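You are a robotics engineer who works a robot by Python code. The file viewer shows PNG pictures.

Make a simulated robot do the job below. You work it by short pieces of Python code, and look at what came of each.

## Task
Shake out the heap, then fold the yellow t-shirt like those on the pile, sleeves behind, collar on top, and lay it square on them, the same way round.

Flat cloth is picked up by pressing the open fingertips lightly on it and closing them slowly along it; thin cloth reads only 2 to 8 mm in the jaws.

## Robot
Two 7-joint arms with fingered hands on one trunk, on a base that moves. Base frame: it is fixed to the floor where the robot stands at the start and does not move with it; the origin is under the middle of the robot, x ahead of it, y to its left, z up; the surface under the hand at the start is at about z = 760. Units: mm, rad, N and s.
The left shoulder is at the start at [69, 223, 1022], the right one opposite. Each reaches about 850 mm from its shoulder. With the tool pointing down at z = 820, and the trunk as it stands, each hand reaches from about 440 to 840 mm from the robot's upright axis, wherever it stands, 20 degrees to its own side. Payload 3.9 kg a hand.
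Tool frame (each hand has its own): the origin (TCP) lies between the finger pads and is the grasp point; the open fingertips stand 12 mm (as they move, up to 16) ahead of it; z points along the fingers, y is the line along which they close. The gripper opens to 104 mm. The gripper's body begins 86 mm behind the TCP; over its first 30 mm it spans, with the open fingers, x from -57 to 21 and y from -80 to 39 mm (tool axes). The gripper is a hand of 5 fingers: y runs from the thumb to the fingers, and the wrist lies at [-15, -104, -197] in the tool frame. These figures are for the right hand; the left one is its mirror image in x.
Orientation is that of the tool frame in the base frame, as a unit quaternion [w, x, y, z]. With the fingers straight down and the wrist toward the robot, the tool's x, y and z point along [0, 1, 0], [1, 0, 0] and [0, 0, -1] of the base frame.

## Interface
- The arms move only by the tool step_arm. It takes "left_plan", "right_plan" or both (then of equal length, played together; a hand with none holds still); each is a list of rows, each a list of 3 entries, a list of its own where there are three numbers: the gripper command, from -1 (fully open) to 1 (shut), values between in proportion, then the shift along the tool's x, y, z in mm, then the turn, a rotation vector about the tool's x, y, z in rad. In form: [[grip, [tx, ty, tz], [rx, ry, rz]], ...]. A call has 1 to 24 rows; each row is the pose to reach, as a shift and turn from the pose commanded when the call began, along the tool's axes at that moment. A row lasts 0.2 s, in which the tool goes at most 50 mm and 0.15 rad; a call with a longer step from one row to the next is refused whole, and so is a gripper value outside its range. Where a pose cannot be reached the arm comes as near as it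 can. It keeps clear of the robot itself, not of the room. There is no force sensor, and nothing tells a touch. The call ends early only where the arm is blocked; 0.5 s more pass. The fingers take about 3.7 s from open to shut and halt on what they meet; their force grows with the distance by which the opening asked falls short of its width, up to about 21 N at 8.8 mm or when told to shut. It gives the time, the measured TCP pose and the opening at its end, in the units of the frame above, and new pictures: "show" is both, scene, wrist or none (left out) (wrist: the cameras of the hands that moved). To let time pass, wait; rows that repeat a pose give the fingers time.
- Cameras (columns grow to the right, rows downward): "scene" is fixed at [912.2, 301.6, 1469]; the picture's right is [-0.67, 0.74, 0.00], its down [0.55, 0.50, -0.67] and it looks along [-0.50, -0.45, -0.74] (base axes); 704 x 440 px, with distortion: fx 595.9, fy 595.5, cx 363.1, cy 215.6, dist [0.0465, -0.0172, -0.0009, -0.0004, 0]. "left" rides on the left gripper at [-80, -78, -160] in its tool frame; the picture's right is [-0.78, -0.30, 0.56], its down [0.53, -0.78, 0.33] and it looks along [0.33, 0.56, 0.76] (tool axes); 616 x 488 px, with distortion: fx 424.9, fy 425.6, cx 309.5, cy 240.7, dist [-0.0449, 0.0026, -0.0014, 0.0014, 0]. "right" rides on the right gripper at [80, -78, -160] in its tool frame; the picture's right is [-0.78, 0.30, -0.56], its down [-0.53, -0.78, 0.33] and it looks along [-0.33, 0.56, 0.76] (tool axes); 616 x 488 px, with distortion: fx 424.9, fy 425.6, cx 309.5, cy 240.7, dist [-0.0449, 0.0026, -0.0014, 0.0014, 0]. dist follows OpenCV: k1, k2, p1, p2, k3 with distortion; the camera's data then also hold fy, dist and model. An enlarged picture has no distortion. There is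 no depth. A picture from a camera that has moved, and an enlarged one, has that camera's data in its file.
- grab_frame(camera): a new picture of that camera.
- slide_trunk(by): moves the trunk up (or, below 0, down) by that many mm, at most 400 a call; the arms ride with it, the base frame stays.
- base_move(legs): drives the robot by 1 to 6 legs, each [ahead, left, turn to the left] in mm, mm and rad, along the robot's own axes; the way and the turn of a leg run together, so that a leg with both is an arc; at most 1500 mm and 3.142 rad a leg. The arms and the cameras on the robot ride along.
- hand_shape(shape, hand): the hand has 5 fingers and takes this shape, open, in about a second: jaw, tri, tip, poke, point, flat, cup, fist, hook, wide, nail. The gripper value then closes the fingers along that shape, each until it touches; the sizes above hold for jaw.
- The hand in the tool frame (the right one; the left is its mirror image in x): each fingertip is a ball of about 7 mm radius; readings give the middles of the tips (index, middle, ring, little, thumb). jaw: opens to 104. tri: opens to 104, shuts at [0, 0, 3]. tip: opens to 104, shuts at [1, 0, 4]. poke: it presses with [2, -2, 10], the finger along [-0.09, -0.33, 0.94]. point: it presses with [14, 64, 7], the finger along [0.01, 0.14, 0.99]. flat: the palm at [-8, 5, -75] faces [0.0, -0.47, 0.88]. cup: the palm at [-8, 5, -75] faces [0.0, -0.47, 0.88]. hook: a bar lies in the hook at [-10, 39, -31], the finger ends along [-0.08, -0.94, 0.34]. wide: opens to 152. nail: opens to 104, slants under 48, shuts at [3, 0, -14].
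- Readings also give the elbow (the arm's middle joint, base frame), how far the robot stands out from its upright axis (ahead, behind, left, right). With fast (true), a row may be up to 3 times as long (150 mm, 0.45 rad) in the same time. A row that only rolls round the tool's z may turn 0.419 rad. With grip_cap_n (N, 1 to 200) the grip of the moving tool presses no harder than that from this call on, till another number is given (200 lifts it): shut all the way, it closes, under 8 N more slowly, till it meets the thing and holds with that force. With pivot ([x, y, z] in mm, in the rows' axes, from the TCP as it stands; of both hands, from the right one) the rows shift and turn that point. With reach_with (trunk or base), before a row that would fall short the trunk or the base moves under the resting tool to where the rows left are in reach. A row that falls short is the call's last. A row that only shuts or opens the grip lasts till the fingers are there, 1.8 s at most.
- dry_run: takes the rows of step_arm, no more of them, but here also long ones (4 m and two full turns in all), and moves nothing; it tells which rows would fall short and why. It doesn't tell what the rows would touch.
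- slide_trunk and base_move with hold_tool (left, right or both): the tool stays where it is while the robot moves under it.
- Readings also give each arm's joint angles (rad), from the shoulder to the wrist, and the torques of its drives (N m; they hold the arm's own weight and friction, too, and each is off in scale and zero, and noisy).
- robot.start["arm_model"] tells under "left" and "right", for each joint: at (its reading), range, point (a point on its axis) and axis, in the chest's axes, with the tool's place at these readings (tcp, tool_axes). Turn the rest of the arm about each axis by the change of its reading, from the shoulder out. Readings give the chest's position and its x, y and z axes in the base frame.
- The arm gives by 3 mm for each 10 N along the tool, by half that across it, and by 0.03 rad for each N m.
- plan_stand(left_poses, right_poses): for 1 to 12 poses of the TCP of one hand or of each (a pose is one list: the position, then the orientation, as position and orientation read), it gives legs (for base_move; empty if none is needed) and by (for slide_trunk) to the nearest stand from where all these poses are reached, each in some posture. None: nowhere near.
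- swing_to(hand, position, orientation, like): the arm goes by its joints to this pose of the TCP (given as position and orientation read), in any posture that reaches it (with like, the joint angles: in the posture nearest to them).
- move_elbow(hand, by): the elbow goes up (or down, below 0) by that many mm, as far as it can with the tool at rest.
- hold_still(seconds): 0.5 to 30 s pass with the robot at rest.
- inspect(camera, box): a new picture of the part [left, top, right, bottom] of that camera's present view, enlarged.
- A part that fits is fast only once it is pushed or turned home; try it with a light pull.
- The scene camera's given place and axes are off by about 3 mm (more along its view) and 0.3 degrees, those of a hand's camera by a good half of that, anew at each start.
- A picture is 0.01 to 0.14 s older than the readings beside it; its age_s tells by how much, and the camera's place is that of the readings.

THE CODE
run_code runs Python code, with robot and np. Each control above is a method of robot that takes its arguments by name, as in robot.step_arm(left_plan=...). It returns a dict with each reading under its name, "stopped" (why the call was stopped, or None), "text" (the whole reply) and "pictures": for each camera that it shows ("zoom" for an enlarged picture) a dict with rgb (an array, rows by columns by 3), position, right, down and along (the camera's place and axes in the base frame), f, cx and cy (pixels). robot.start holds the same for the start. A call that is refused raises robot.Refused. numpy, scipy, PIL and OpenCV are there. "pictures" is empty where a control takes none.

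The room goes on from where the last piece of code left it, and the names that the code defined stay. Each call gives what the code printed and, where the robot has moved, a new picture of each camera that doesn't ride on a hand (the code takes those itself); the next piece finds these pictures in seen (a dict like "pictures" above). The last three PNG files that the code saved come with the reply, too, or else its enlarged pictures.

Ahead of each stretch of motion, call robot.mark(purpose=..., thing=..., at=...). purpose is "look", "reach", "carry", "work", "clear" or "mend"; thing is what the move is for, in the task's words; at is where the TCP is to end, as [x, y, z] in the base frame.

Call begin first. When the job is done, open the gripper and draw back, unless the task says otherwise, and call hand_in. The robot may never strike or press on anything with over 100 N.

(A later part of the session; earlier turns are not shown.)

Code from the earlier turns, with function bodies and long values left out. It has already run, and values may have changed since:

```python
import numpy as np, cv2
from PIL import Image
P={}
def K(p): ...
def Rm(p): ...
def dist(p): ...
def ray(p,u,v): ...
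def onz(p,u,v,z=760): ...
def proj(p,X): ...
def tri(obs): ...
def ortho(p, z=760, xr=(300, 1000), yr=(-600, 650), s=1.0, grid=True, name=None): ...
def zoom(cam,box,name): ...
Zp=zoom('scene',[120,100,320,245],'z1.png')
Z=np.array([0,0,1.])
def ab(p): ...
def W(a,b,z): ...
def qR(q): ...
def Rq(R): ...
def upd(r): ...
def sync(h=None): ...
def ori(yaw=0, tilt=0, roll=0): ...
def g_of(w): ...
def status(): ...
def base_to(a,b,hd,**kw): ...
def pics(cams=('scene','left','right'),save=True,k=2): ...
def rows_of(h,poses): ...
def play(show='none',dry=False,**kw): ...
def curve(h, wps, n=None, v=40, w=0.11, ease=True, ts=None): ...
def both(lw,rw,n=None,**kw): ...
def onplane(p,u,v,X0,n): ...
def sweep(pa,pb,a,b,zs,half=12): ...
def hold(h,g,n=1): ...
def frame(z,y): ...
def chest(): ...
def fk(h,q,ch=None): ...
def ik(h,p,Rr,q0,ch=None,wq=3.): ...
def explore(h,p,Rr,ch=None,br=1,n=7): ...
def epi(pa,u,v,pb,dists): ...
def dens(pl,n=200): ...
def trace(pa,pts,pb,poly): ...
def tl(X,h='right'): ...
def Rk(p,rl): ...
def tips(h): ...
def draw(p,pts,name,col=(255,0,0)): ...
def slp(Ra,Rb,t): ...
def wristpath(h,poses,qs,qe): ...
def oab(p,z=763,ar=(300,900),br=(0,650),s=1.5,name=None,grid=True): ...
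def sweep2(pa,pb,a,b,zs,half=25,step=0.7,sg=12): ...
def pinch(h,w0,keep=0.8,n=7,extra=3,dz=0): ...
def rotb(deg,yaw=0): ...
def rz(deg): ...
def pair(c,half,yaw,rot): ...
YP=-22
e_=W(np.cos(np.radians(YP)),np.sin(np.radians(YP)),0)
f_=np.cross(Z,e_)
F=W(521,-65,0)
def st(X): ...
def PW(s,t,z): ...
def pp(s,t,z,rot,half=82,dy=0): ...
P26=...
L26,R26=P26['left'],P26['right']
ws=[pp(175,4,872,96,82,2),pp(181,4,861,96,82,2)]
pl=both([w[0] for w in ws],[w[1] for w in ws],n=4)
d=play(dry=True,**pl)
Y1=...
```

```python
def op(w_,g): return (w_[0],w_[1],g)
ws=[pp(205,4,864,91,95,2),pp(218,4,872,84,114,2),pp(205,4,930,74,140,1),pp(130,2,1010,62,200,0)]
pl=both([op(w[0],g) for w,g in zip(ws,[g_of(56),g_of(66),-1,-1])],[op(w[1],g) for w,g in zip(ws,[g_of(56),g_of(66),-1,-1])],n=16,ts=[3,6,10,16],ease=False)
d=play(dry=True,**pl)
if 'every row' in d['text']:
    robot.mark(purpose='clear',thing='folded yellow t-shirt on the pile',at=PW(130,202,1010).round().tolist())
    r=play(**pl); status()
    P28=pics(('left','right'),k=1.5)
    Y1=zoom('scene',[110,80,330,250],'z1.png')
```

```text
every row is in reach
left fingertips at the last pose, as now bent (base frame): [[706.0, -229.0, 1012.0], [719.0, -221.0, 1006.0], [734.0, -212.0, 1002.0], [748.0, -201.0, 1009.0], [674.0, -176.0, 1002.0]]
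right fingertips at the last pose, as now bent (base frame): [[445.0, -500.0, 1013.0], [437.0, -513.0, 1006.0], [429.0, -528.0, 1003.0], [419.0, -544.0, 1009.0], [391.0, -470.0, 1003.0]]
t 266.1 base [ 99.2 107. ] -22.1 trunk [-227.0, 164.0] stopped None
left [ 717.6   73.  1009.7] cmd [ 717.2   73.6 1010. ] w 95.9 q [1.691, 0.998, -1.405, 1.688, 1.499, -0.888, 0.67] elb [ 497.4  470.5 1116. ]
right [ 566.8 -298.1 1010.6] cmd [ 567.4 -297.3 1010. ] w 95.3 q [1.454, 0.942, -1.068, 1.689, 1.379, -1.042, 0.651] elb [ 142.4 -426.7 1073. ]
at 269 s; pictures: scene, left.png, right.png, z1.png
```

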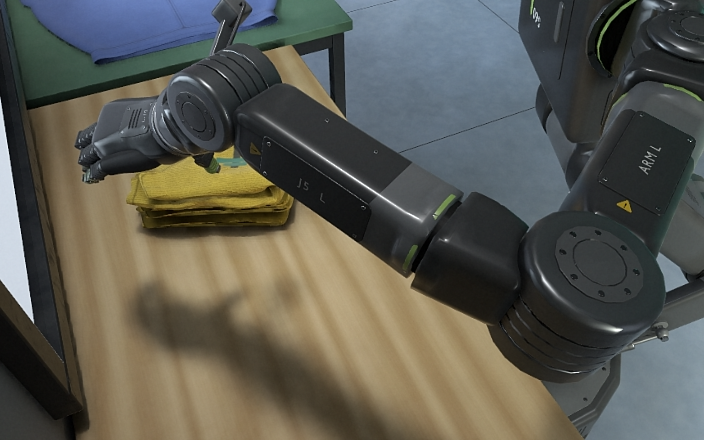

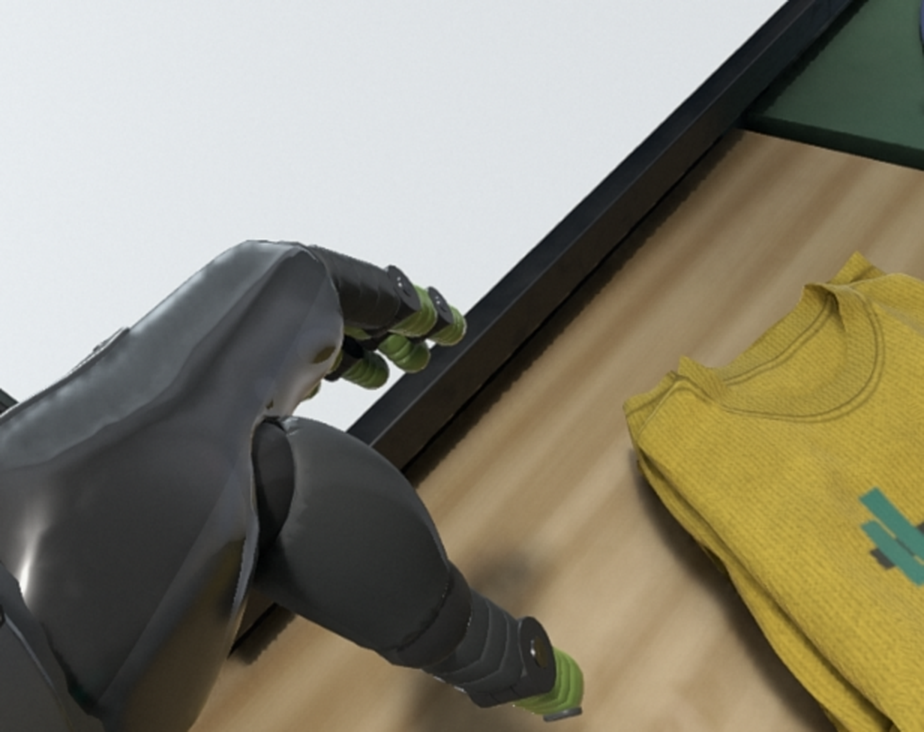

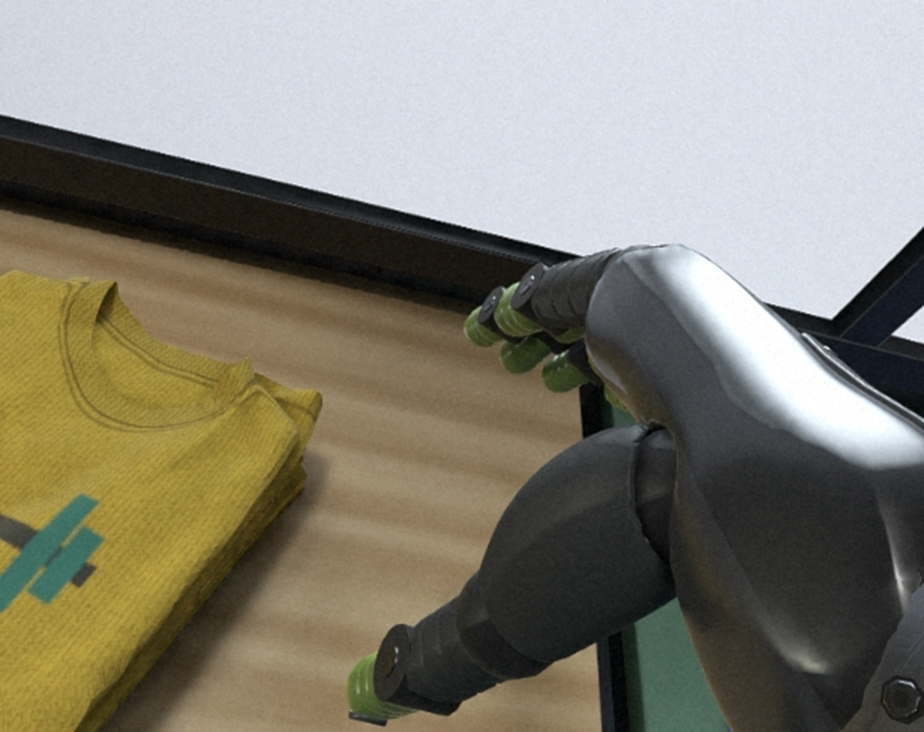

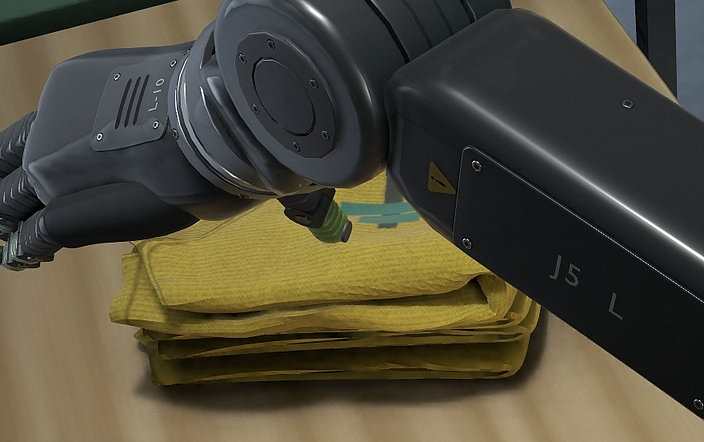

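```python
robot.mark(purpose='clear',thing='folded yellow t-shirt on the pile',at=PW(-110,202,1010).round().tolist())
r=robot.base_move(legs=[[-240,0,0]]); upd(r); sync(); status()
Yf=zoom('scene',[110,80,330,250],'z1.png')
P29=pics(('left','right'),save=False)
def ost(p,z,name,s=2.5):
    ss=np.arange(290,-50,-1/s); ts=np.arange(160,-160,-1/s); T,S_=np.meshgrid(ts,ss)
    X=F+S_.ravel()[:,None]*e_+T.ravel()[:,None]*f_+z*Z
    uv=proj(p,X).reshape(*T.shape,2).astype(np.float32); im=cv2.remap(p['rgb'],uv[...,0],uv[...,1],cv2.INTER_CUBIC)
    out=[st(onz(Zp,*px,815))[:2] for px in [(120,337),(87,281),(125,144),(183,76),(565,68),(582,130),(548,316)]]
    cv2.polylines(im,[np.array([[(160-t)*s,(290-a)*s] for a,t in out],np.int32)],True,(255,0,0),1)
    Image.fromarray(im).save(name)
ost(Yf,842,'o1.png')
Image.fromarray(np.hstack([P29['left']['rgb'],P29['right']['rgb']])).save('z2.png')
```

```text
t 271.9 base [-127.   198.7] -21.8 trunk [-227.0, 164.0] stopped None
left [ 494.2  164.8 1009.4] cmd [ 494.2  164.8 1009.4] w 95.9 q [1.691, 0.998, -1.405, 1.686, 1.499, -0.888, 0.67] elb [ 272.9  562.4 1116. ]
right [ 344.2 -206.2 1010.6] cmd [ 344.2 -206.2 1010.6] w 95.3 q [1.454, 0.941, -1.068, 1.689, 1.379, -1.044, 0.651] elb [ -80.4 -336.2 1073. ]
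at 274 s; pictures: scene, z1.png, o1.png, z2.png
```

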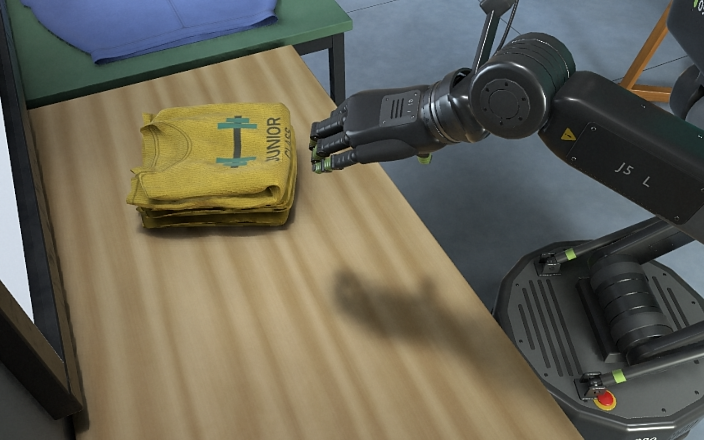

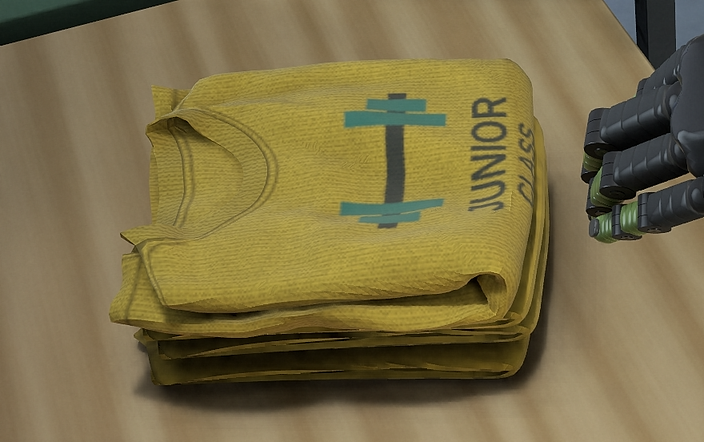

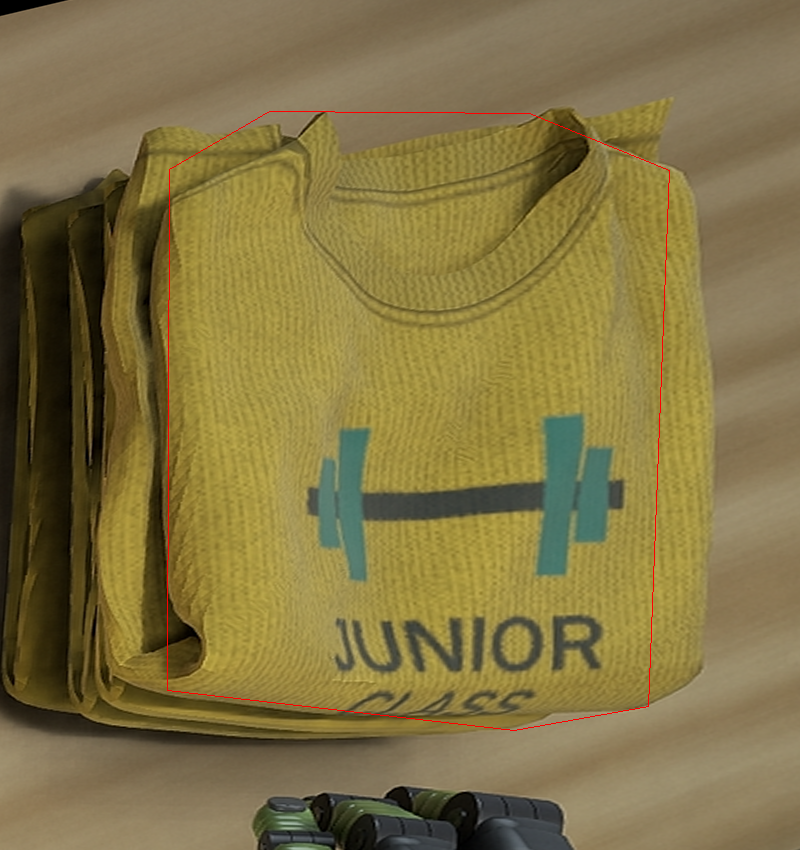

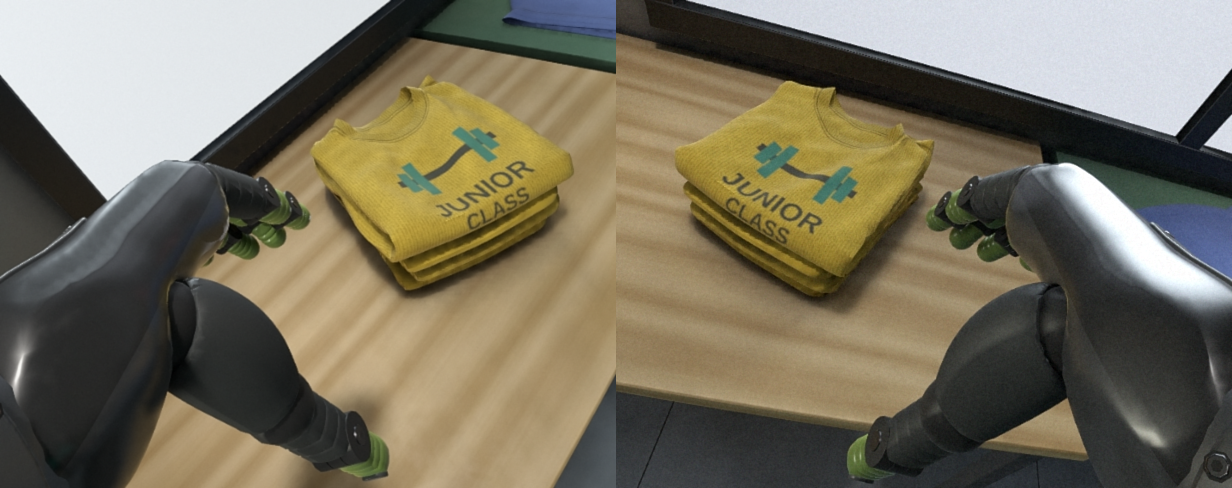

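```python
L29,R29=P29['left'],P29['right']
for n_,(l,r_) in dict(neckL=((337,120),(833,88)),neckR=((406,87),(901,123)),hemR=((429,76),(934,141)),nearL=((393,259),(677,158)),nearR=((572,166),(843,272)),printL=((400,184),(757,148)),printR=((493,133),(856,191))).items():
    X,e=tri([(L29,*l),(R29,r_[0]-616,r_[1])]); print(n_,st(X),np.round(e,1))
a0=P['scene']['rgb'].astype(np.float32).mean(2)[216:236,135:290]; a1=pics(('scene',),save=False)['scene']['rgb'].astype(np.float32).mean(2)[216:236,135:290]
print('pile bottom shift px',cv2.phaseCorrelate(a0,a1))
```

```text
neckL [222.8  52.4 859.4] [0.7 0.7]
neckR [222.7 -50.  857.8] [1.5 1.5]
hemR [236.8 -95.1 846.3] [1.2 1.2]
nearL [ 14.  106.  842.2] [3.7 3.7]
nearR [   5.1 -106.1  834. ] [1.2 1.2]
printL [ 77.6  52.4 852.7] [2.2 2.2]
printR [ 82.7 -68.4 855.2] [2.3 2.3]
pile bottom shift px ((0.2176002790933751, 0.02621368047022621), 0.5911255377531052)
at 276 s; pictures: none, as the robot has not moved
```

Request:
hand_in()

```text
Handed in.
```

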